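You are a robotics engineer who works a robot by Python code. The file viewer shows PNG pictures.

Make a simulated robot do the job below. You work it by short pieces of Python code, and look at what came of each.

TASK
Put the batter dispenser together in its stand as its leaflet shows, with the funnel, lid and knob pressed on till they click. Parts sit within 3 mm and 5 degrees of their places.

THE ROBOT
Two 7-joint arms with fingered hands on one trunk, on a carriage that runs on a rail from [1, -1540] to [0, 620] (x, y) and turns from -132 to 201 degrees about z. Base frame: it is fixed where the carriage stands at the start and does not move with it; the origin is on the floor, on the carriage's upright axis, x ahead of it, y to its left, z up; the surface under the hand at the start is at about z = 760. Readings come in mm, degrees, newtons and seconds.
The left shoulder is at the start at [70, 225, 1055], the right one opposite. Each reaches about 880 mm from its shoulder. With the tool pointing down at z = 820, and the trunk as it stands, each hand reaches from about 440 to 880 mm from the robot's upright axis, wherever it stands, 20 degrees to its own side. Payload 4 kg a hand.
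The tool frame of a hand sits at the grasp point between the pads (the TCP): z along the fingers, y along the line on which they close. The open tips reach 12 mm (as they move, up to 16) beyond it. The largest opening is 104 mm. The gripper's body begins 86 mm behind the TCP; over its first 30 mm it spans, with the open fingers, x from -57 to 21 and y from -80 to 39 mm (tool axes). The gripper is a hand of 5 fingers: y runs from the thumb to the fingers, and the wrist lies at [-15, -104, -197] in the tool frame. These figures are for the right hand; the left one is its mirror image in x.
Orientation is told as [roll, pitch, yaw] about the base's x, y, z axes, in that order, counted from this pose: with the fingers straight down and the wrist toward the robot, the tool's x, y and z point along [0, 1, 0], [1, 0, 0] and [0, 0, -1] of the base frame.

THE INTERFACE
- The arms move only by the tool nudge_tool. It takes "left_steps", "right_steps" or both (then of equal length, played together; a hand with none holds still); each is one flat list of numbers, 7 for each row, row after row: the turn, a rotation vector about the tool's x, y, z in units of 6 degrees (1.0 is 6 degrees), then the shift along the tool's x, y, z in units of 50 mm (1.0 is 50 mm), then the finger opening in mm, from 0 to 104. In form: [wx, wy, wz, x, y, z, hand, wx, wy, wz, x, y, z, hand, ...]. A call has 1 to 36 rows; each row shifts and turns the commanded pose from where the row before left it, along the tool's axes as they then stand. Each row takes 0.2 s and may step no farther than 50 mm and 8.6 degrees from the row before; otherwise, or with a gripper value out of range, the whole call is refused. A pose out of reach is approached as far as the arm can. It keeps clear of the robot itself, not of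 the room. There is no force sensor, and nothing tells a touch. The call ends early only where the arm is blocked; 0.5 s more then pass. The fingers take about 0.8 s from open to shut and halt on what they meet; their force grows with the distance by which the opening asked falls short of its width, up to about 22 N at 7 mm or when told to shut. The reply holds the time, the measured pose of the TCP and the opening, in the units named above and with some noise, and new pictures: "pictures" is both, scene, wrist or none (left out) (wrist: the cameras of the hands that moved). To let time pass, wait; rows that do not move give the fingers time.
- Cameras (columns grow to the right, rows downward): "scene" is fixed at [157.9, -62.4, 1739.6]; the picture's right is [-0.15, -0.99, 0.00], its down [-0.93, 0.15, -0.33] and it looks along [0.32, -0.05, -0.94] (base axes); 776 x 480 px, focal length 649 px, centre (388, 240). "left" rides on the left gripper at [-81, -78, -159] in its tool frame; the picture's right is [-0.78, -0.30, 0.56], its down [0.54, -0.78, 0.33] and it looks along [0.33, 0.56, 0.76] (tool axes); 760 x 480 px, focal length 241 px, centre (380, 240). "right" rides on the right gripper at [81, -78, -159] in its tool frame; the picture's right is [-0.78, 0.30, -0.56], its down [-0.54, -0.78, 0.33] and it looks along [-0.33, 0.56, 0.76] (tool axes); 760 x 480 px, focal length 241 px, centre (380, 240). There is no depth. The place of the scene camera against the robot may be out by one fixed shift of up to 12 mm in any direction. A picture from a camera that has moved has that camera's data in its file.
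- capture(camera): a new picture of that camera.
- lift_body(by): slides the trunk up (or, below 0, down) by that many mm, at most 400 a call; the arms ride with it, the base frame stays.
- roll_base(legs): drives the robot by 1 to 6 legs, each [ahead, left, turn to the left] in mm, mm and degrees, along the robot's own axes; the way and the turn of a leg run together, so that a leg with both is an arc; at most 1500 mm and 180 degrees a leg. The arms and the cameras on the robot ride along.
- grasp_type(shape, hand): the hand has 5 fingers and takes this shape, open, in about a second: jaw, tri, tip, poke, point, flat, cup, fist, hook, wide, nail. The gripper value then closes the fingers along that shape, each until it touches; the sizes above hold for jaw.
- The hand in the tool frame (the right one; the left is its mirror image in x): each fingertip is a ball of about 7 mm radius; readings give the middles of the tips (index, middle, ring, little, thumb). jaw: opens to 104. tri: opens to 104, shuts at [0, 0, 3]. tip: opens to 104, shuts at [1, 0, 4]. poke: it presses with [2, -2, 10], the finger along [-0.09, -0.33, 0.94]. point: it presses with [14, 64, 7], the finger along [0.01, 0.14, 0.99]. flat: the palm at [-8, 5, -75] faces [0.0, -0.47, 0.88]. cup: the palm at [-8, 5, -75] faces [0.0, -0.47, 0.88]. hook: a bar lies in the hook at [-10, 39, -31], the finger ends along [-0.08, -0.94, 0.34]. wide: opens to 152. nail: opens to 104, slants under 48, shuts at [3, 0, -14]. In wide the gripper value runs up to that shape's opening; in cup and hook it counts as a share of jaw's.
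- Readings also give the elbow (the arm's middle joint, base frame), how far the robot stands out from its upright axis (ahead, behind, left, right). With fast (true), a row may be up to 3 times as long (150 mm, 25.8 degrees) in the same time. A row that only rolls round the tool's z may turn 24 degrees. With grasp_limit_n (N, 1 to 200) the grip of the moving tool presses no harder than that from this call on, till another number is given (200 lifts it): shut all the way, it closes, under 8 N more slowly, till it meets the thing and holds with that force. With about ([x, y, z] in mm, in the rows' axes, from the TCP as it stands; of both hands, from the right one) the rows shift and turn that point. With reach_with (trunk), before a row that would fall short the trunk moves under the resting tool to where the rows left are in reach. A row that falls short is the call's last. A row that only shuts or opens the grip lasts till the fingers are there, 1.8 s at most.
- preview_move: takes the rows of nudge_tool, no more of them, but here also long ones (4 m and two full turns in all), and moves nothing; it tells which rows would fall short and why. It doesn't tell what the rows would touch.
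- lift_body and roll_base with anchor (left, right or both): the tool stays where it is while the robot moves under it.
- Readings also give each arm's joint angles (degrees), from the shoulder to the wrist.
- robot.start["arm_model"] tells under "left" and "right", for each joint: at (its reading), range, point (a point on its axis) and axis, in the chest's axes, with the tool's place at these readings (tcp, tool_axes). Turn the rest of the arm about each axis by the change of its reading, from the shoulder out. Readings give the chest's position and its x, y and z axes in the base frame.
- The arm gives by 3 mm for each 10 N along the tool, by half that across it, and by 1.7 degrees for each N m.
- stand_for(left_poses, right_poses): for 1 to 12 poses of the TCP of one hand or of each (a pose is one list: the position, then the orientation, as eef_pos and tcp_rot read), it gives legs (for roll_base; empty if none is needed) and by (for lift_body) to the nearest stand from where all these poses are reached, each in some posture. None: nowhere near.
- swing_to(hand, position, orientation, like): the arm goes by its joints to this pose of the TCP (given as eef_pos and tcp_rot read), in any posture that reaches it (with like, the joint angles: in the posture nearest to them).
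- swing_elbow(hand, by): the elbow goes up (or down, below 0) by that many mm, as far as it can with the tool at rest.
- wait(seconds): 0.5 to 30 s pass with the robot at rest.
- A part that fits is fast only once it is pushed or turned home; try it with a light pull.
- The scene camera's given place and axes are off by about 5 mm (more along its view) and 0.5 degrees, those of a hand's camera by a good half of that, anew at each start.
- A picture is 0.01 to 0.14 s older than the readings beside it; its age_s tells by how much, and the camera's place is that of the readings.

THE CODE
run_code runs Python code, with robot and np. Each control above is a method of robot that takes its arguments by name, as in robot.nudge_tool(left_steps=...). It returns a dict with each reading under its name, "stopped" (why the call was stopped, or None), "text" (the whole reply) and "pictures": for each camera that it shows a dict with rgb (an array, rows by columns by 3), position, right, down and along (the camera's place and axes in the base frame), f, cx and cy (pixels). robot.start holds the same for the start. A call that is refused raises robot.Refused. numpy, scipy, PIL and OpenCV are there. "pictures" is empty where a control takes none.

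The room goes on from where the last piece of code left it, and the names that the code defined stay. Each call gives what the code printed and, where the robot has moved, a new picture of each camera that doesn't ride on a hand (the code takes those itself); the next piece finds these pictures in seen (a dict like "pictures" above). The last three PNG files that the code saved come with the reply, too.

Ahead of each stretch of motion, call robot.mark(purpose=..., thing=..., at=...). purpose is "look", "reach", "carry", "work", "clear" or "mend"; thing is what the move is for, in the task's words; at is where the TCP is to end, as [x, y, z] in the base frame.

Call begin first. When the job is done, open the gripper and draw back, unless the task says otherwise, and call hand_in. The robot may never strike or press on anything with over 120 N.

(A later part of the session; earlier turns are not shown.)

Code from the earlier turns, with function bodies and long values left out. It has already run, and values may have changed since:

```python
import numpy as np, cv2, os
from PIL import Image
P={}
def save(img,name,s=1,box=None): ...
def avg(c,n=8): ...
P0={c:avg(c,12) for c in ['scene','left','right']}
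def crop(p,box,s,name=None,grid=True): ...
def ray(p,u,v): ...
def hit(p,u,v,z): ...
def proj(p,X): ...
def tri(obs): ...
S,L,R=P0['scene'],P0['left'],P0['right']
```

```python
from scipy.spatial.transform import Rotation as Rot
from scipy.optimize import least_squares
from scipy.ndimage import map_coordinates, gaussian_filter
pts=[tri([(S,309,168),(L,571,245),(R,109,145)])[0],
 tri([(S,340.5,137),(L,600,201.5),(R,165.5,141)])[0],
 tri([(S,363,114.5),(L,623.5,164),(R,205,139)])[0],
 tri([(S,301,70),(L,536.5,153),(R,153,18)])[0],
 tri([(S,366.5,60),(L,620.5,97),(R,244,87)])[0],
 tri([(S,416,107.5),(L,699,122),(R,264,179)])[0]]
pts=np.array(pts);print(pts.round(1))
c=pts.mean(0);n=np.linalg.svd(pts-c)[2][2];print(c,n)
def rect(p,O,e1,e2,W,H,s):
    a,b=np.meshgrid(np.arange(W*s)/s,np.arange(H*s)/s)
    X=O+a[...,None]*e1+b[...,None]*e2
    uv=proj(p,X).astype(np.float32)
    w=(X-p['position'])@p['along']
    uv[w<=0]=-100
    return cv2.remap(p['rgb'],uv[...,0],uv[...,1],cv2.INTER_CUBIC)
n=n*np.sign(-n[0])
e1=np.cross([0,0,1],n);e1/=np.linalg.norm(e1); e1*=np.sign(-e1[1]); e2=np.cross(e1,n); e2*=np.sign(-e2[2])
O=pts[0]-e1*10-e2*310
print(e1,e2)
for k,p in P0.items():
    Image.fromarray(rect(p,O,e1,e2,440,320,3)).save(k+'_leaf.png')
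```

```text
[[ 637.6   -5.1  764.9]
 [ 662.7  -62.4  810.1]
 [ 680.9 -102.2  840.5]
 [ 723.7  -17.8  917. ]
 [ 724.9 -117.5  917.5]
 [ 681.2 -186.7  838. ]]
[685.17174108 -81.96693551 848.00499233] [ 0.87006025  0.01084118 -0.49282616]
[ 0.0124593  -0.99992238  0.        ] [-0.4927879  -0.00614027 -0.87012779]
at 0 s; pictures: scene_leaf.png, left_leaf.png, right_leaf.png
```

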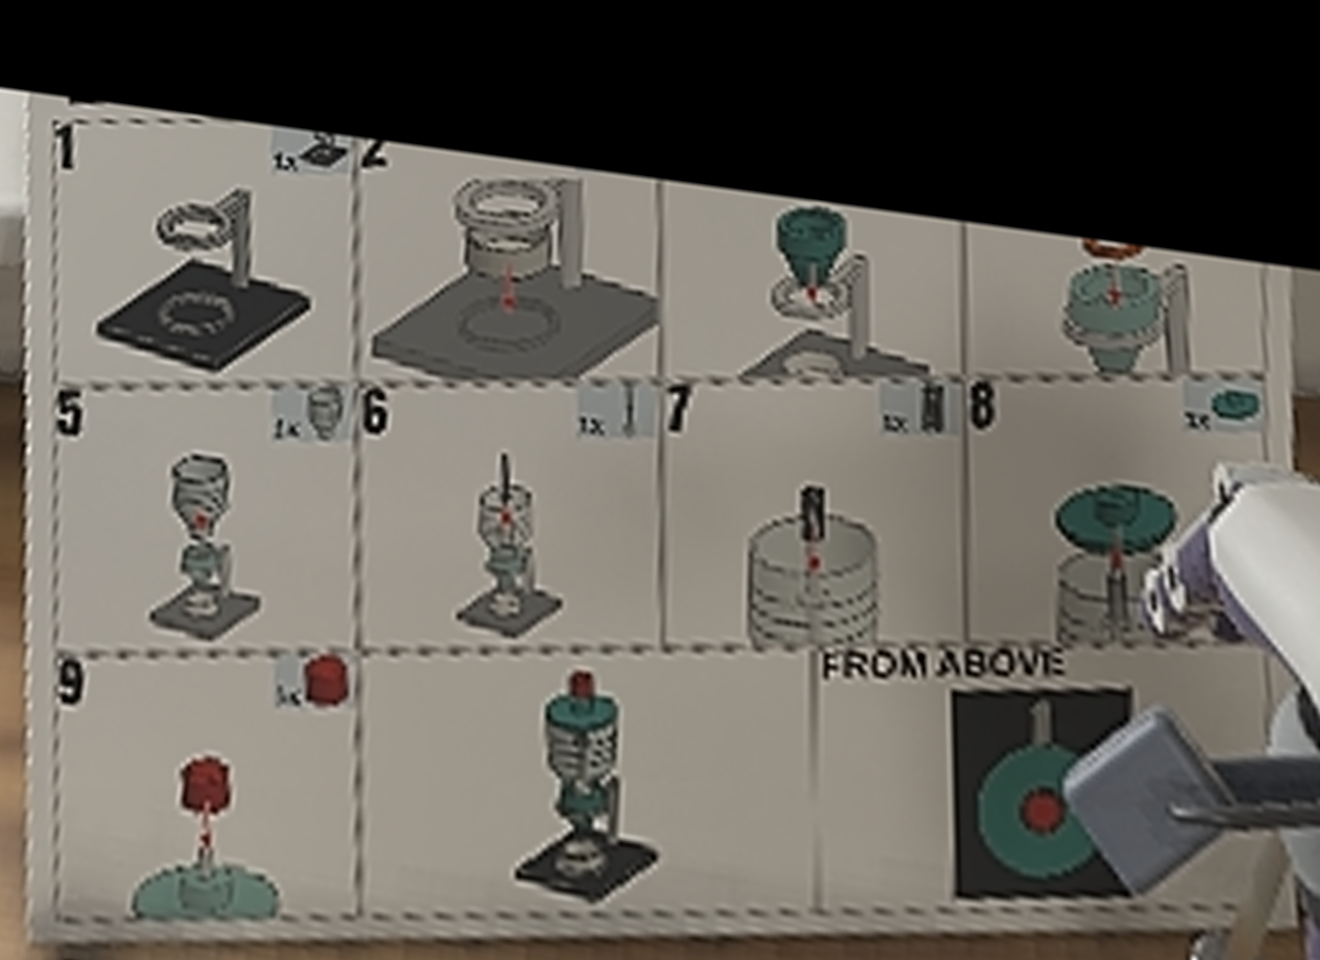

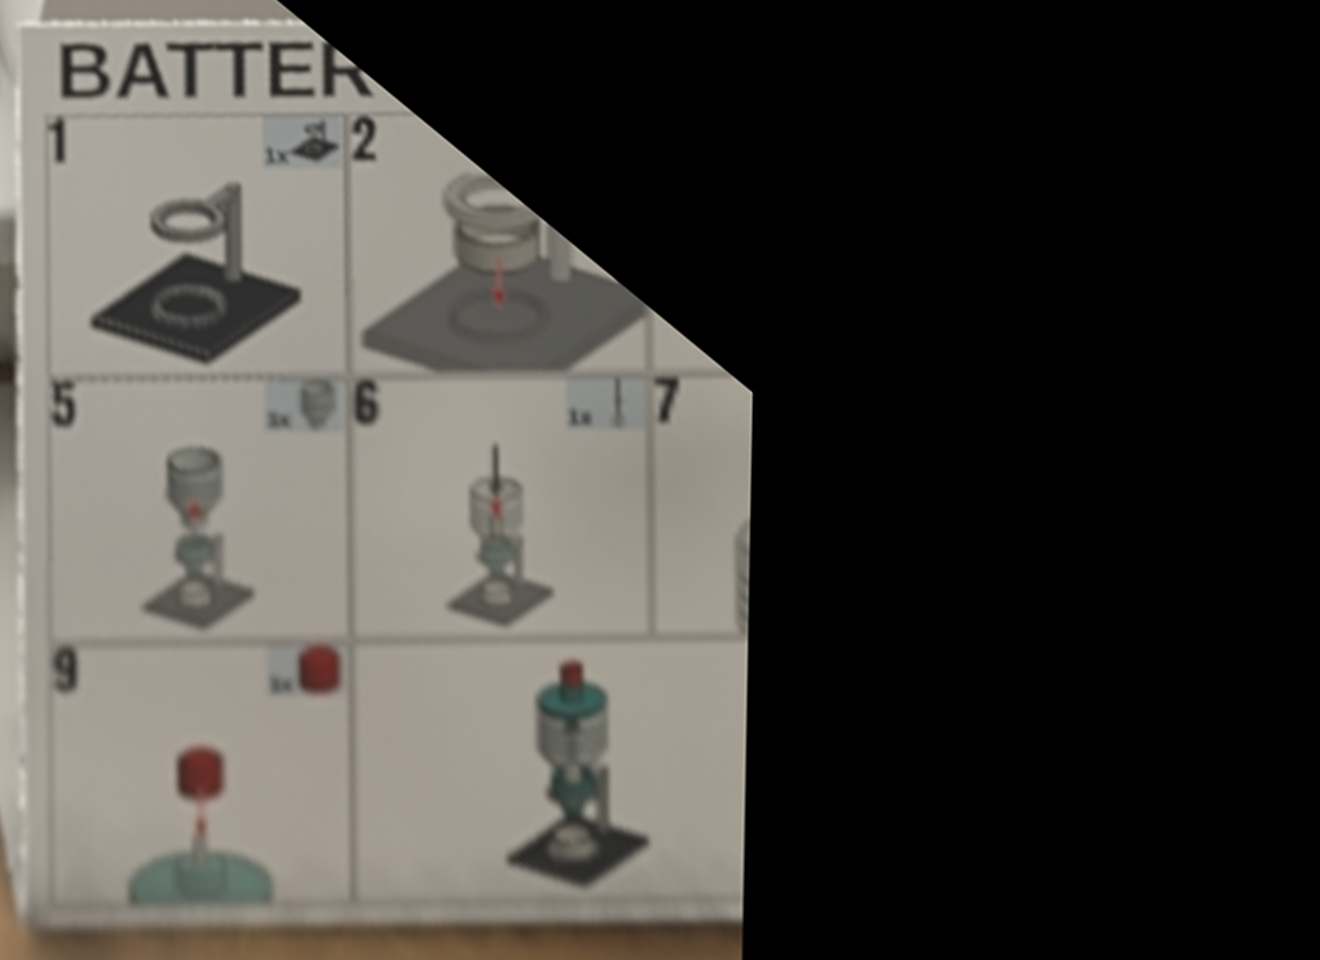

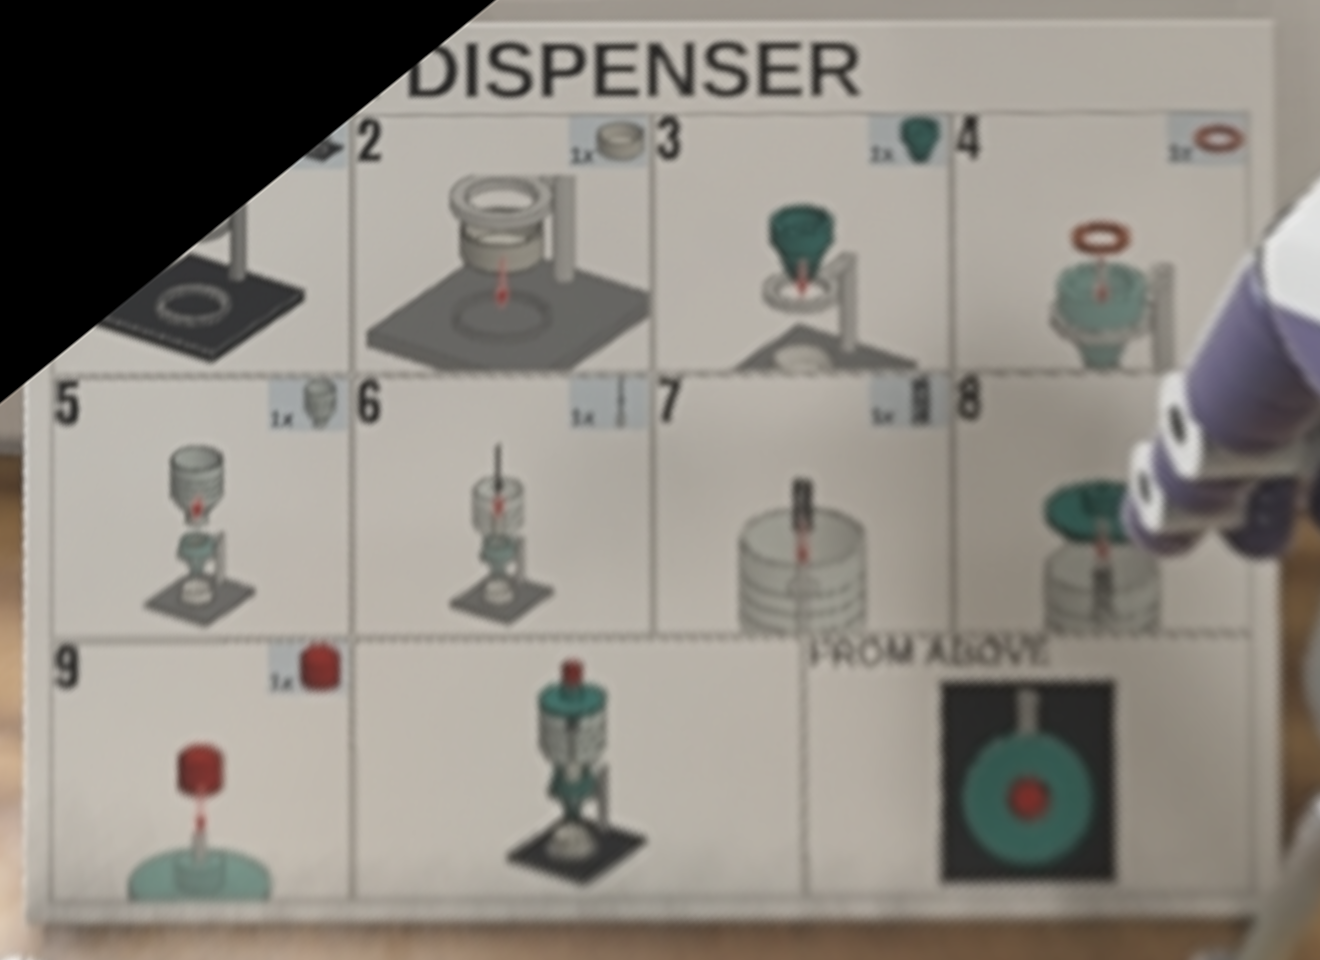

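```python
src = r'''
import numpy as np, cv2
from PIL import Image
from scipy.spatial.transform import Rotation as Rot
from scipy.optimize import least_squares
from scipy.ndimage import map_coordinates, gaussian_filter, gaussian_filter1d
from scipy.sparse import lil_matrix
def corr(p,c):
    q=dict(p); M=np.stack([p['right'],p['down'],p['along']],1)
    u,s,vt=np.linalg.svd(M); M=u@vt
    q['position']=p['position']+M@c[:3]
    M=M@Rot.from_rotvec(np.radians(c[3:6])).as_matrix()
    q['right'],q['down'],q['along']=M.T
    return q
def rays(p,uv):
    uv=np.atleast_2d(uv)
    return p['along']+np.outer((uv[:,0]-p['cx'])/p['f'],p['right'])+np.outer((uv[:,1]-p['cy'])/p['f'],p['down'])
def hits(p,uv,z):
    d=rays(p,uv); return p['position']+d*((z-p['position'][2])/d[:,2])[:,None]
def proj(p,X):
    X=np.asarray(X,float)-p['position']
    w=X@p['along']
    return np.stack([p['cx']+p['f']*(X@p['right'])/w,p['cy']+p['f']*(X@p['down'])/w],-1)
def cpts(c,th):
    return np.stack([c[0]+c[3]*np.cos(th),c[1]+c[3]*np.sin(th),c[2]+0*th],-1)
def cres(p,c,uv):
    X=hits(p,uv,c[2]); th=np.arctan2(X[:,1]-c[1],X[:,0]-c[0])
    a=proj(p,cpts(c,th)); t=proj(p,cpts(c,th+1e-3))-a
    t/=np.linalg.norm(t,axis=1)[:,None]
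    d=uv-a
    return d[:,0]*t[:,1]-d[:,1]*t[:,0]
def chan(p,w):
    return p['rgb'].astype(float)@np.array(w,float)
def edges(p,c,w=(1/3,1/3,1/3),pol=0,rng=2.5,ths=None,n=48,minq=3):
    """pol +1: brighter outside, -1 brighter inside; 2: bright ridge; -2 dark ridge"""
    th=np.radians(np.arange(n)*360/n) if ths is None else np.radians(ths)
    a=proj(p,cpts(c,th)); t=proj(p,cpts(c,th+1e-3))-a; t/=np.linalg.norm(t,axis=1)[:,None]
    nn=np.stack([t[:,1],-t[:,0]],1); cc=proj(p,np.array(c[:3],float))
    nn*=np.sign(((a-cc)*nn).sum(1))[:,None]
    I=chan(p,w); s=np.arange(-rng-2,rng+2.01,.1); out=[]
    H,W=I.shape
    for ai,ni,ti in zip(a,nn,t):
        if not(3<ai[0]<W-4 and 3<ai[1]<H-4): continue
        pr=np.mean([map_coordinates(I,[ai[1]+s*ni[1]+k*ti[1],ai[0]+s*ni[0]+k*ti[0]],order=1,mode='nearest') for k in(-.7,0,.7)],0)
        if abs(pol)==2: g=-np.sign(pol)*gaussian_filter1d(pr,7,order=2)*100
        else:
            g=gaussian_filter1d(pr,6,order=1)*10
            g=np.abs(g) if pol==0 else g*pol
        m=np.abs(s)<=rng; i=np.argmax(np.where(m,g,-1e9))
        if g[i]<minq or not(m[i-1] and m[i+1]): continue
        out.append(ai+s[i]*ni)
    return np.array(out).reshape(-1,2)
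def fitc(p,uv,c0,free=(0,1,3)):
    free=list(free)
    def f(x):
        c=np.array(c0,float); c[free]=x; return cres(p,c,uv)
    r=least_squares(f,np.array(c0,float)[free],loss='soft_l1',f_scale=.3)
    c=np.array(c0,float); c[free]=r.x
    return c,np.sqrt(np.mean(r.fun**2))
def findc(p,c0,it=3,free=(0,1,3),**k):
    c=np.array(c0,float); rng=k.pop('rng',2.5)
    for i in range(it):
        uv=edges(p,c,rng=max(1.2,rng/(1+i*.7)),**k); c,e=fitc(p,uv,c,free)
    uv=uv[np.abs(cres(p,c,uv))<.7]
    return c,uv,e
def show(p,box,s,name=None,circs=(),pts=(),lines=(),gain=1):
    box=[int(b) for b in box]; H,W=p['rgb'].shape[:2]
    box=[max(0,box[0]),max(0,box[1]),min(W,box[2]),min(H,box[3])]
    a=p['rgb'][box[1]:box[3],box[0]:box[2]]
    if gain!=1: a=np.clip(a*float(gain),0,255).astype(np.uint8)
    a=cv2.resize(a,None,fx=s,fy=s,interpolation=cv2.INTER_CUBIC).copy()
    T=lambda uv:(np.asarray(uv)-box[:2]+.5)*s-.5
    for c in circs:
        q=T(proj(p,cpts(c,np.linspace(0,2*np.pi,73))))
        for k in range(0,72,2): cv2.line(a,tuple(np.int32(q[k]*16)),tuple(np.int32(q[k+1]*16)),(255,0,255),1,cv2.LINE_AA,4)
    for l in lines:
        q=T(proj(p,np.array(l,float)))
        for k in range(len(q)-1): cv2.line(a,tuple(np.int32(q[k]*16)),tuple(np.int32(q[k+1]*16)),(0,255,0),1,cv2.LINE_AA,4)
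    for uv in pts:
        for q in T(np.atleast_2d(uv)): cv2.circle(a,tuple(np.int32(q*16)),24,(255,0,0),-1,cv2.LINE_AA,4)
    st=10 if s>=4 else (20 if s>=2 else 50)
    for u in range((box[0]//st+1)*st,box[2],st):
        x=int((u-box[0]+.5)*s); cv2.line(a,(x,0),(x,8),(255,255,0),1); cv2.putText(a,str(u),(x-12,20),0,.4,(255,255,0),1)
    for v in range((box[1]//st+1)*st,box[3],st):
        y=int((v-box[1]+.5)*s); cv2.line(a,(0,y),(8,y),(255,255,0),1); cv2.putText(a,str(v),(10,y+4),0,.4,(255,255,0),1)
    if name: Image.fromarray(a).save(name)
    return a
def around(p,X,rad,size=600,**k):
    uv=proj(p,np.array(X[:3],float)); d=(np.array(X[:3])-p['position'])@p['along']; h=rad*p['f']/d
    s=max(1,int(round(size/(2*h))))
    return show(p,(uv[0]-h,uv[1]-h,uv[0]+h,uv[1]+h),s,**k)
def tile(ims,name,cols=None):
    cols=cols or len(ims); rows=[]
    for i in range(0,len(ims),cols):
        r=ims[i:i+cols]; H=max(a.shape[0] for a in r)
        rows.append(np.hstack([np.pad(a,((0,H-a.shape[0]),(0,4),(0,0))) for a in r]))
    W=max(a.shape[1] for a in rows)
    Image.fromarray(np.vstack([np.pad(a,((0,4),(0,W-a.shape[1]),(0,0))) for a in rows])).save(name)
'''
open('vis.py','w').write(src); exec(src)
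# leaflet reference
LEAF=dict(O=O.copy(),e1=e1.copy(),e2=e2.copy())
def lrect(p,s=2):
    im=rect(p,LEAF['O'],LEAF['e1'],LEAF['e2'],440,320,s); return im
def gray(im): return cv2.cvtColor(im,cv2.COLOR_RGB2GRAY).astype(np.float32)
gR=gray(lrect(R)); gL=gray(lrect(L))
cand=[(65,41,'L'),(20,47,'L'),(40,24,'L'),(80,24,'L'),(112,24,'L'),(102,49,'L'),(68,72,'L'),(50,105,'L'),(85,100,'L')]
cand=cand[1:]+[(122,47,'R'),(150,24,'R'),(190,24,'R'),(230,24,'R'),(270,24,'R'),(204,48,'R'),(222,48,'R'),(306,48,'R'),(404,48,'R'),(167,72,'R'),(135,112,'R'),(200,100,'R'),(267,80,'R'),(275,105,'R'),(367,80,'R'),(368,103,'R'),
 (23,135,'R'),(104,135,'R'),(124,135,'R'),(202,135,'R'),(223,135,'R'),(304,135,'R'),(323,135,'R'),(66,162,'R'),(66,196,'R'),(166,162,'R'),(166,196,'R'),(268,172,'R'),(23,222,'R'),(105,223,'R'),(67,258,'R'),(55,290,'R'),(191,230,'R'),(191,260,'R'),(191,283,'R'),(285,218,'R'),(325,220,'R'),(343,266,'R'),(320,288,'R'),(366,288,'R')]
HP=26
TPL=[]
for a,b,w in cand:
    g=gR if w=='R' else gL
    TPL.append(g[2*b-HP:2*b+HP+1,2*a-HP:2*a+HP+1].copy())
def leafobs(p,search=14,thr=.85):
    im=lrect(p); g=gray(im); out={}
    for i,((a,b,w),t) in enumerate(zip(cand,TPL)):
        y0,x0=2*b-HP-search,2*a-HP-search
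        if y0<0 or x0<0:
            gg=np.pad(g,40,mode='edge'); win=gg[y0+40:y0+40+2*(HP+search)+1,x0+40:x0+40+2*(HP+search)+1]
        else: win=g[y0:y0+2*(HP+search)+1,x0:x0+2*(HP+search)+1]
        if win.shape!=(2*(HP+search)+1,)*2: continue
        m=cv2.matchTemplate(cv2.GaussianBlur(win,(0,0),1.5),cv2.GaussianBlur(t,(0,0),1.5),cv2.TM_CCOEFF_NORMED)
        y,x=np.unravel_index(m.argmax(),m.shape)
        if m.max()<thr or min(x,y)==0 or max(x,y)==2*search: continue
        if (win[y:y+2*HP+1,x:x+2*HP+1]==0).any(): continue
        dx=.5*(m[y,x-1]-m[y,x+1])/(m[y,x-1]-2*m[y,x]+m[y,x+1]); dy=.5*(m[y-1,x]-m[y+1,x])/(m[y-1,x]-2*m[y,x]+m[y+1,x])
        X=LEAF['O']+LEAF['e1']*(a+(x+dx-search)/2)+LEAF['e2']*(b+(y+dy-search)/2)
        out['lf%d'%i]=proj(p,X)
    return out
LO={k:leafobs(p) for k,p in P0.items()}
print({k:len(v) for k,v in LO.items()})
TEAL=(-1,.3,.7)
ims=[]
CO={}
def addc(view,p,name,c0,**k):
    c,uv,e=findc(p,c0,**k); CO[(view,name)]=uv; print(view,name,c.round(1),len(uv),round(e,2)); return c,uv
def c0(p,u,v,z,r): return [*hit(p,u,v,z)[:2],z,r]
o=[addc('scene',S,'lid',c0(S,437.5,186.5,782,46),w=TEAL,pol=-1),addc('scene',S,'gasket',c0(S,495.7,197,770,19),w=(1,0,-1),pol=-1),addc('scene',S,'noz',c0(S,422,269.5,830,28),w=(1/3,)*3,pol=0,rng=2),addc('scene',S,'cup',c0(S,321.3,187.3,791,26),pol=2),addc('scene',S,'ring',c0(S,206,194.7,866,33),pol=-1),addc('scene',S,'ringi',c0(S,206,194.7,866,23),pol=1),addc('scene',S,'fun',c0(S,346.5,256.5,870,44),pol=2)]
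show(S,(160,150,560,320),4,'a.png',pts=[x[1] for x in o])
o=[addc('right',R,'lid',c0(R,219,261.5,782,46),w=TEAL,pol=-1,rng=4),addc('right',R,'gasket',c0(R,267.2,309.8,770,19),w=(1,0,-1),pol=-1),addc('right',R,'noz',c0(R,47,355,830,28),w=TEAL,pol=-1,rng=6),addc('right',R,'cup',c0(R,79,163,791,26),pol=2,rng=4)]
show(R,(0,120,400,420),4,'b.png',pts=[x[1] for x in o])
o=[addc('left',L,'cup',c0(L,609,261.5,791,26),pol=2),addc('left',L,'ring',c0(L,499.5,321.5,866,33),pol=-1),addc('left',L,'ringi',c0(L,499,321.5,866,23),pol=1)]
show(L,(460,160,760,460),4,'c.png',pts=[x[1] for x in o]);
```

```text
{'scene': 21, 'left': 23, 'right': 38}
scene lid [ 562.1 -206.4  782.    47.6] 48 0.14
scene gasket [ 534.  -298.1  770.    19.7] 48 0.09
scene noz [ 416.1 -153.3  830.    29.2] 42 0.25
scene cup [585.8 -22.  791.   26.6] 48 0.17
scene ring [565.7 142.4 866.   34.7] 46 0.21
scene ringi [565.2 142.5 866.   24.5] 48 0.23
scene fun [440.1 -47.8 870.   46.1] 47 0.22
right lid [ 567.3 -203.3  782.    47.2] 48 0.13
right gasket [ 537.8 -293.3  770.    19.8] 48 0.06
right noz [ 423.1 -150.8  830.    28.7] 37 0.18
right cup [591.1 -19.3 791.   26.5] 43 0.42
left cup [590.2 -20.  791.   26.7] 48 0.17
left ring [568.3 143.7 866.   34.7] 46 0.18
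left ringi [568.1 144.  866.   24.4] 46 0.23
at 0 s; pictures: a.png, b.png, c.png
```

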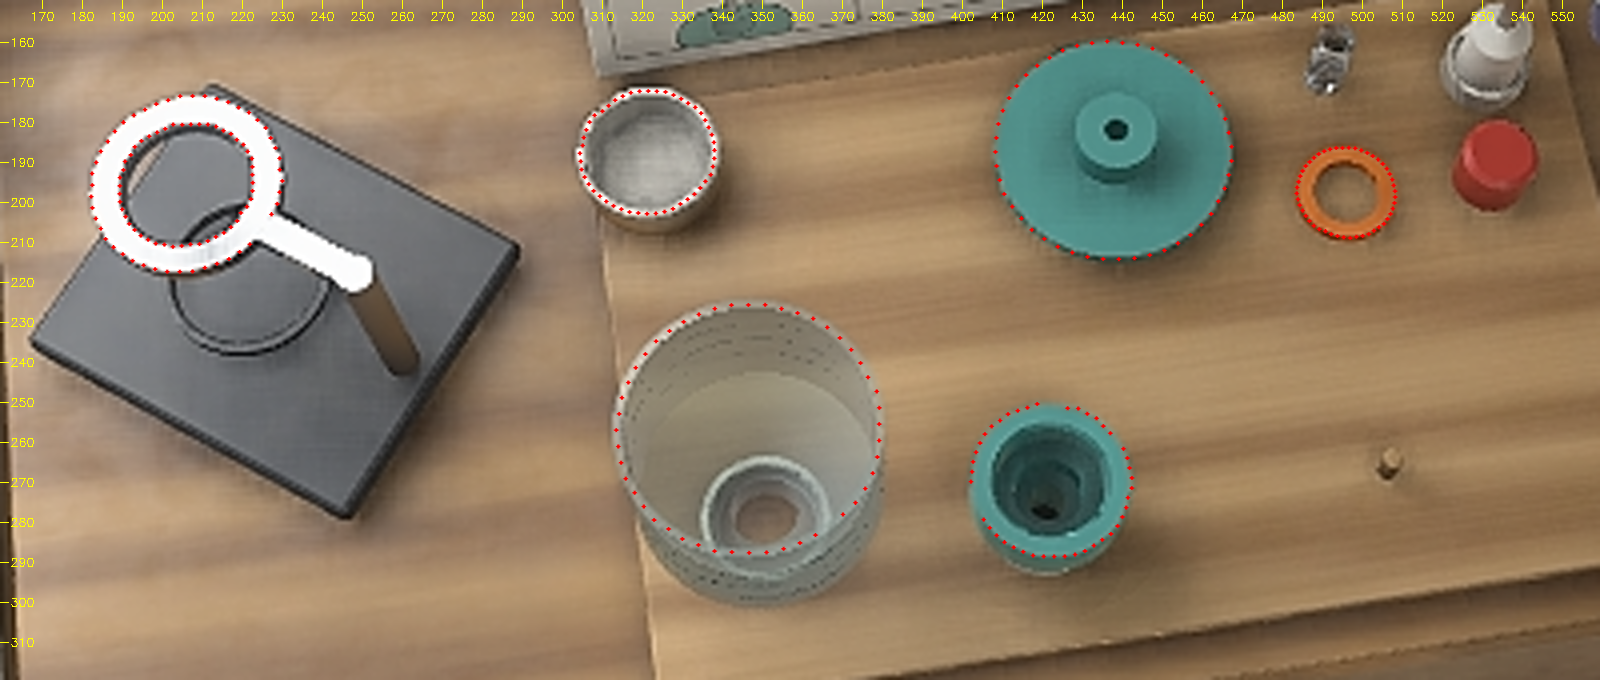

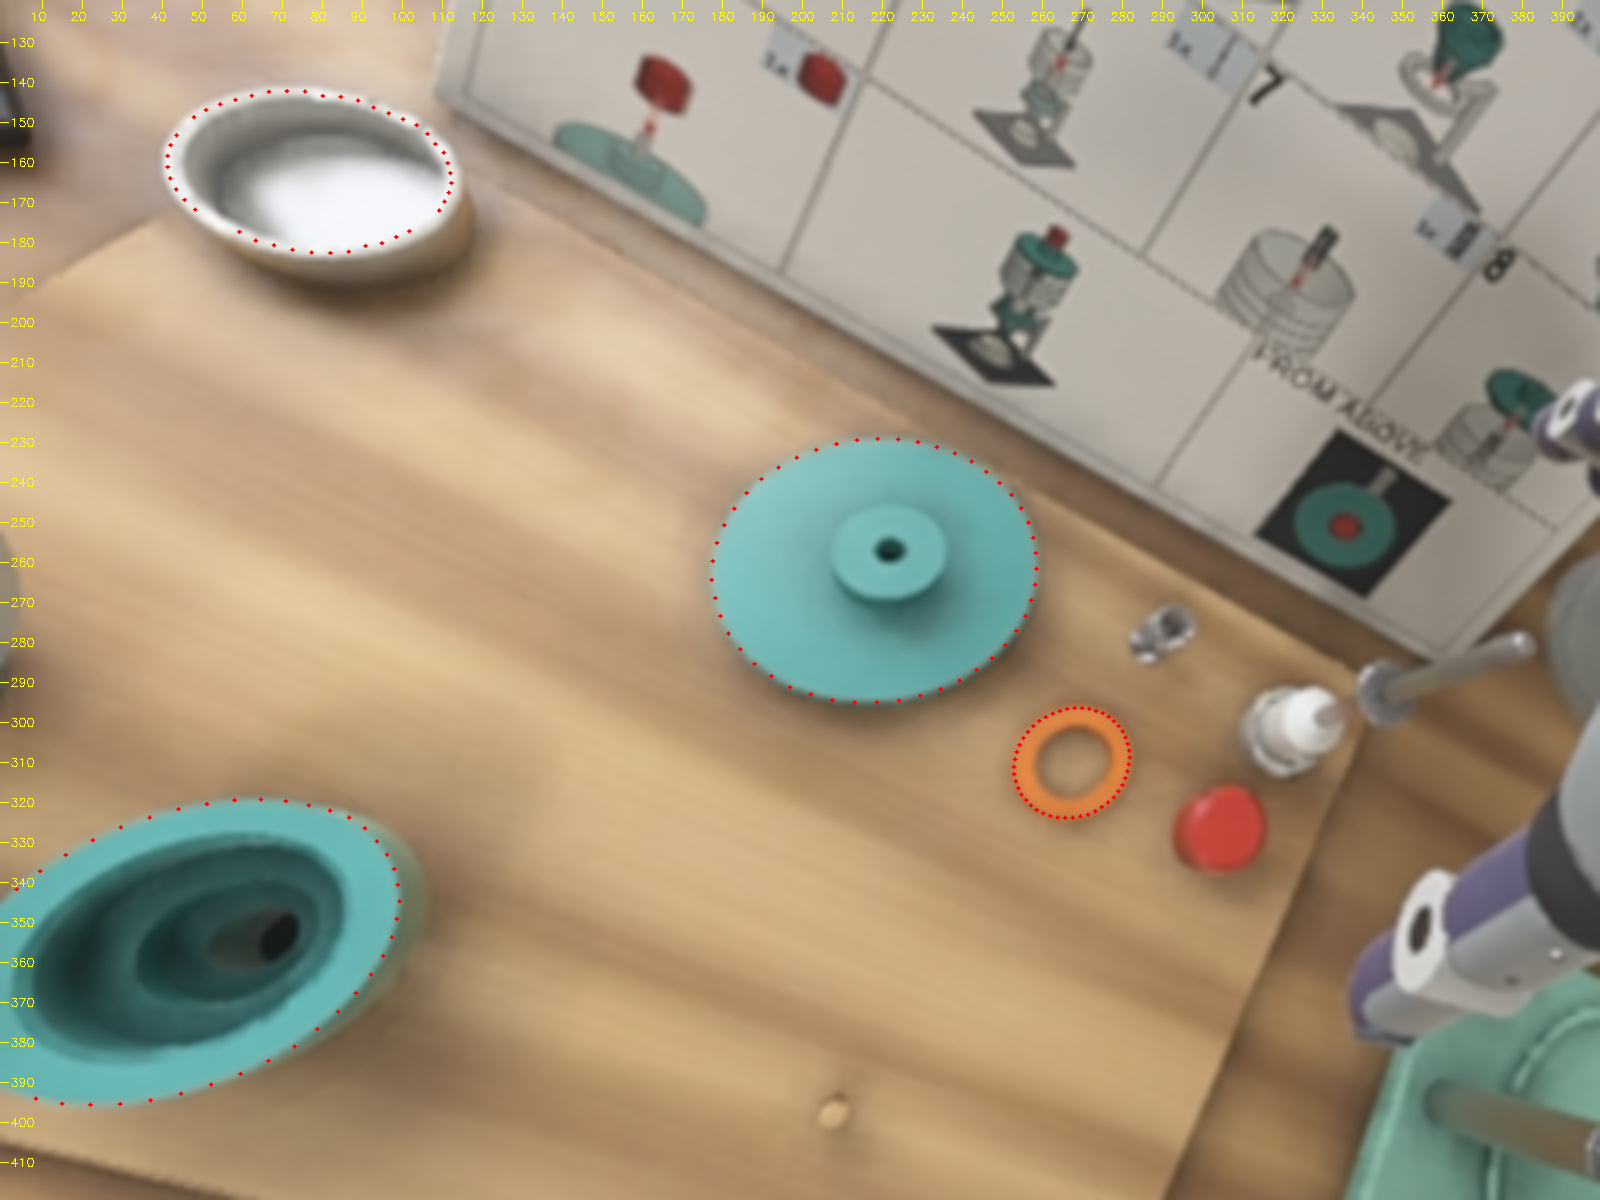

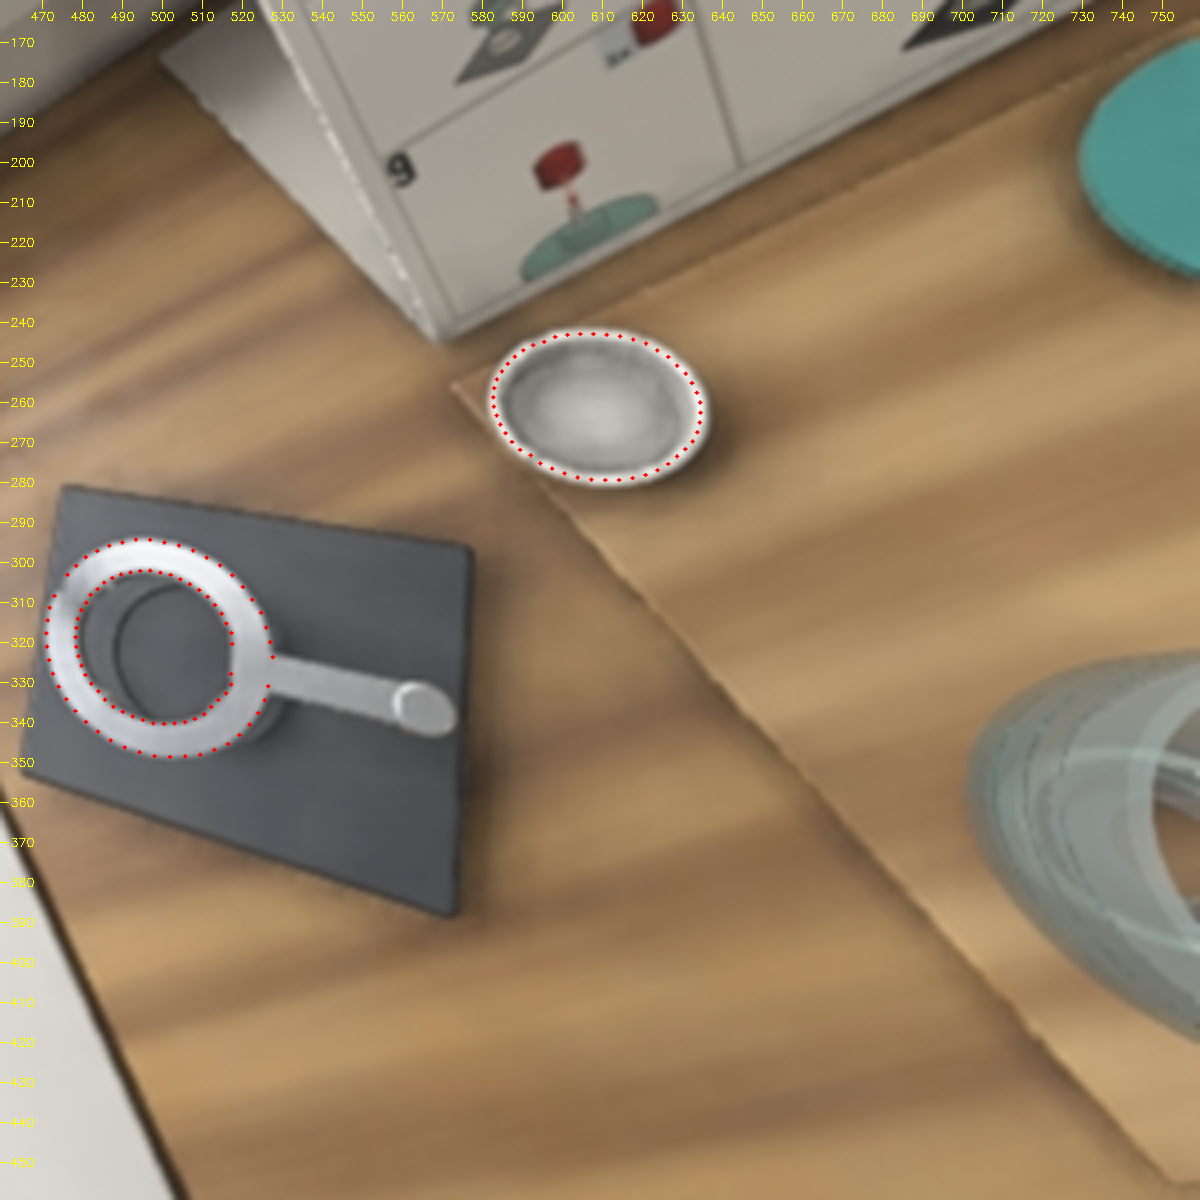

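```python
VIEWS={'scene':('scene',S),'left':('left',L),'right':('right',R)}
PO={(v,k):uv for v,o in LO.items() for k,uv in o.items()}
CAM={c:np.zeros(6) for c in ['scene','left','right']}
VN={}; PT={}; CI={}
for (v,k),uv in CO.items():
    if k not in CI:
        z={'lid':782,'gasket':770,'noz':830,'cup':791,'ring':866,'ringi':866,'fun':870}[k]
        X=hits(VIEWS[v][1],uv,z); CI[k]=np.array([*X[:,:2].mean(0),z,np.linalg.norm(X-X.mean(0),axis=1).mean()])
def V(v):
    cam,p=VIEWS[v]; return corr(corr(p,VN.get(v,np.zeros(6))),CAM[cam])
def ba(verbose=True):
    from collections import Counter
    cnt=Counter(k for v,k in PO); pk=sorted(k for k in cnt if cnt[k]>=2)
    cnt=Counter(k for v,k in CO); ck=sorted(k for k in cnt if cnt[k]>=2)
    vk=[v for v in VIEWS if VIEWS[v][0]!='scene']
    for k in pk:
        if k not in PT: PT[k]=tri([(V(v),*uv) for (v,kk),uv in PO.items() if kk==k])[0]
    idx={};x0=[]
    def add(key,val):
        idx[key]=np.arange(len(x0),len(x0)+len(val)); x0.extend(val)
    for c in CAM: add(('cam',c),CAM[c])
    for v in vk: add(('v',v),VN.get(v,np.zeros(6)))
    for k in pk: add(('p',k),PT[k])
    for k in ck: add(('c',k),CI[k])
    add('pl',LEAF.get('pl',[685,0.,.566]))
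    x0=np.array(x0,float)
    pv={v:[k for (vv,k) in PO if vv==v and k in pk] for v in VIEWS}
    cv_={v:[k for (vv,k) in CO if vv==v and k in ck] for v in VIEWS}
    lf=[k for k in pk if k.startswith('lf')]
    def f(x,sp=None):
        out=[]
        def put(r,*cols):
            out.append(np.ravel(r))
            if sp is not None: sp.append((np.size(r),np.concatenate(cols)))
        for c in CAM:
            sg=np.array([7,7,9,.4,.4,.4]) if c=='scene' else np.array([2,2,3,.25,.25,.25])
            put(x[idx['cam',c]]/sg*.5,idx['cam',c])
        for v,(cam,p) in VIEWS.items():
            cols=[idx['cam',cam]]
            if v in vk:
                put(x[idx['v',v]]/np.array([.4,.4,.4,.08,.08,.08])*.5,idx['v',v]); p=corr(p,x[idx['v',v]]); cols.append(idx['v',v])
            q=corr(p,x[idx['cam',cam]])
            if pv[v]:
                r=(proj(q,np.array([x[idx['p',k]] for k in pv[v]]))-np.array([PO[v,k] for k in pv[v]]))/.3*.5
                for k,rr in zip(pv[v],r): put(rr*(1 if k.startswith('lf') else .6),*cols,idx['p',k])
            for k in cv_[v]:
                uv=CO[v,k]; put(cres(q,x[idx['c',k]],uv)/.3*.5*min(1,np.sqrt(8/len(uv))),*cols,idx['c',k])
        pl=x[idx['pl']]
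        for k in lf:
            X=x[idx['p',k]]; put((pl[0]+pl[1]*(X[1]+80)+pl[2]*(X[2]-848)-X[0])/.3,idx['pl'],idx['p',k])
        return np.concatenate(out)
    sp=[]; r0=f(x0,sp); J=lil_matrix((len(r0),len(x0))); i=0
    for n_,cols in sp: J[i:i+n_,cols]=1; i+=n_
    from scipy.optimize._numdiff import approx_derivative, group_columns
    J=J.tocsr(); g=group_columns(J); x=x0.copy()
    for it in range(7):
        r=f(x); Jm=approx_derivative(f,x,method='2-point',abs_step=1e-4,f0=r,sparsity=(J,g)).toarray()
        w=1/np.sqrt(1+(r/1.0)**2); w=np.sqrt(w) if it<2 else w
        H=(Jm*w[:,None]**2).T@Jm; dx=-np.linalg.solve(H+1e-7*np.eye(len(x)),Jm.T@(r*w**2)); x+=dx
    sd=np.sqrt(np.diag(np.linalg.inv(H+1e-7*np.eye(len(x)))))*.5
    for c in CAM: CAM[c]=x[idx['cam',c]]
    for v in vk: VN[v]=x[idx['v',v]]
    for k in pk: PT[k]=x[idx['p',k]]
    for k in ck: CI[k]=x[idx['c',k]]
    LEAF['pl']=x[idx['pl']]
    if verbose:
        print('rms',np.sqrt(np.mean(f(x)**2)).round(3),'pl',LEAF['pl'].round(3))
        for c in CAM: print(c,CAM[c].round(2),sd[idx['cam',c]].round(2))
        for v in vk[-6:]: print(' ',v,VN[v].round(2))
        for k in ck: print(k,CI[k].round(1),sd[idx['c',k]].round(1))
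        for k in pk:
            if not k.startswith('lf'): print(k,PT[k].round(1),sd[idx['p',k]].round(1))
np.set_printoptions(suppress=True,linewidth=160)
c,uv,e=findc(L,[566,-204,782,47.3],w=TEAL,pol=-1,free=(0,1),rng=3);CO['left','lid']=uv;print(len(uv))
for k,obs in {'lidhole':{'scene':(438.1,181.5),'right':(221.5,256.7)},'peg':{'scene':(507,263.5),'right':(207.5,398)},'bc1':{'scene':(582.5,286.5),'right':(269.5,470)},'bc2':{'scene':(324.5,326.5),'left':(755,456)},'post':{'scene':(248,217),'left':(565.5,336.3)}}.items():
    if k in('bc1','bc2'): continue
    for v,uv in obs.items(): PO[v,k]=np.array(uv,float)
ba()
for v in VIEWS:
    q=V(v); print(v,np.round([np.linalg.norm(proj(q,PT[k])-uv) for (vv,k),uv in PO.items() if vv==v and k in PT],1))
```

```text
14
rms 0.148 pl [688.022  -0.023   0.579]
scene [-5.14  0.6   3.58  0.17  0.    0.18] [2.91 3.37 4.82 0.2  0.18 0.17]
left [-0.48 -0.89  0.05 -0.34 -0.15  0.05] [1.83 1.66 2.21 0.2  0.19 0.17]
right [-0.24  1.01 -0.29  0.   -0.11 -0.01] [1.71 1.78 2.3  0.18 0.19 0.17]
  left [-0.02 -0.03  0.   -0.02 -0.01  0.01]
  right [-0.01  0.04 -0.01  0.   -0.01 -0.  ]
cup [589.9 -18.  789.5  26.6] [2.4 1.9 4.5 0.2]
gasket [ 535.9 -292.6  772.    19.7] [2.3 2.6 4.9 0.2]
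lid [ 566.9 -202.3  777.    47.8] [2.4 2.2 4.6 0.4]
noz [ 420.8 -149.   824.2   29.2] [2.  1.9 4.1 0.3]
ring [567.1 145.1 870.7  34.3] [2.3 2.5 3.9 0.3]
ringi [567.1 145.3 869.7  24.2] [2.3 2.5 3.9 0.2]
lidhole [ 566.3 -201.6  799.4] [2.6 2.2 5.4]
peg [ 421.  -283.1  784.9] [2.2 2.6 4.9]
post [523.5  87.9 871.5] [2.1 2.2 4.2]
scene [0.1 0.5 0.4 0.1 0.3 0.5 0.1 0.1 0.  0.1 0.  0.1 0.1 0.  0.2 0.1 0.1 0.3 0.  0.2 0.2 0.2 0.2 0. ]
left [0.  0.2 0.2 0.  0.1 0.1 0.1 0.  0.1 0.  0.1 0.1 0.1 0.1 0.1 0.2 0.2 0.2 0.3 0. ]
right [0.  0.1 0.2 0.3 0.1 0.1 0.1 0.  0.1 0.  0.  0.1 0.1 0.1 0.  0.1 0.  0.  0.1 0.2 0.1 0.1 0.2 0.2]
at 0 s; pictures: none, as the robot has not moved
```

```python
Sv,Lv,Rv=V('scene'),V('left'),V('right')
def axz(p,u,v,xy):
    d=ray(p,u,v); t=((np.array(xy)-p['position'][:2])@d[:2])/(d[:2]@d[:2]); X=p['position']+t*d
    return X.round(1), np.linalg.norm(X[:2]-xy).round(1)
c,uv,e=findc(Sv,c0(Sv,222,219.3,772,32),pol=-2,ths=np.arange(100,300,6),rng=2);print('guide',c,e, axz(Sv,*proj(Sv,c[:3]),CI['ring'][:2]))
for a,b in [((212,171),(474.5,281)),((288.5,211.5),(577,296.5)),((246,278),(573,388)),((167.5,234),(464.5,352))]:
    print('plate',tri([(Sv,*a),(Lv,*b)]))
print('board',tri([(Sv,582.5,286.5),(Rv,269.5,470)]),tri([(Sv,324.5,326.5),(Lv,755,456)]))
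print('knob',tri([(Sv,534,187),(Rv,306,326.3)]))
print('spring',tri([(Sv,493,159),(Rv,292.5,275)]))
print('plugtop',tri([(Sv,534.5,157),(Rv,327.5,299.3)]))
print('collar',tri([(Sv,543.5,137),(Rv,346.5,292)]))
cf,uvf,e=findc(Sv,c0(Sv,346.5,256.5,870,46),pol=2);CO['scene','fun']=uvf
print(cf)
ims=[]
for z in [865,875,885]:
    cf,e=fitc(Sv,uvf,[440,-45,z,46]); print(cf)
    ims.append(show(Lv,(690,310,760,440),6,circs=[cf]))
ims.append(show(Rv,(0,230,40,330),7,circs=[fitc(Sv,uvf,[440,-45,z,46])[0] for z in (865,875,885)]))
tile(ims,'a.png')
tile([show(Sv,(305,215,390,310),9),show(Sv,(395,240,450,305),12)],'b.png')
tile([show(Sv,(480,100,570,210),9),show(Rv,(275,260,390,345),7)],'c.png')
```

```text
guide [567.43990054 144.77019475 772.          30.73174553] 0.42416945721067123 (array([567.3, 144.7, 772.4]), np.float64(0.4))
plate (array([657.94237603, 157.25018459, 766.47289409]), [array([-0.2,  0.1]), array([ 0.1, -0.1])])
plate (array([565.50388226,  39.56651897, 770.85445344]), [array([ 0.3, -0.3]), array([-0.2,  0.4])])
plate (array([465.43917321, 115.97126848, 771.74757888]), [array([ 0.4, -0.2]), array([-0.3,  0.3])])
plate (array([555.55301375, 231.83852858, 774.89389443]), [array([-0.,  0.]), array([ 0., -0.])])
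board (array([ 370.9203338 , -393.71441147,  769.22595754]), [array([ 0.3, -0.1]), array([-0.4, -0.1])]) (array([371.79443642,   6.05102421, 769.63999233]), [array([ 0.3, -0.2]), array([-0.4,  0.5])])
knob (array([ 533.09885488, -348.12384969,  800.32771281]), [array([-0.1,  0. ]), array([0.1, 0.1])])
spring (array([ 587.68338361, -293.21840663,  807.33588245]), [array([0., 0.]), array([-0., -0.])])
plugtop (array([ 579.63048731, -357.80139647,  809.86212205]), [array([-0.2,  0. ]), array([0.1, 0.1])])
collar (array([ 580.15924706, -357.71594931,  874.86380193]), [array([-0.,  0.]), array([0.1, 0. ])])
[443.37342372 -43.24089151 870.          45.99737455]
[445.01359756 -43.15903792 865.          46.26294109]
[441.73324985 -43.32274506 875.          45.73180802]
[438.45290212 -43.48645214 885.          45.20067494]
at 0 s; pictures: a.png, b.png, c.png
```

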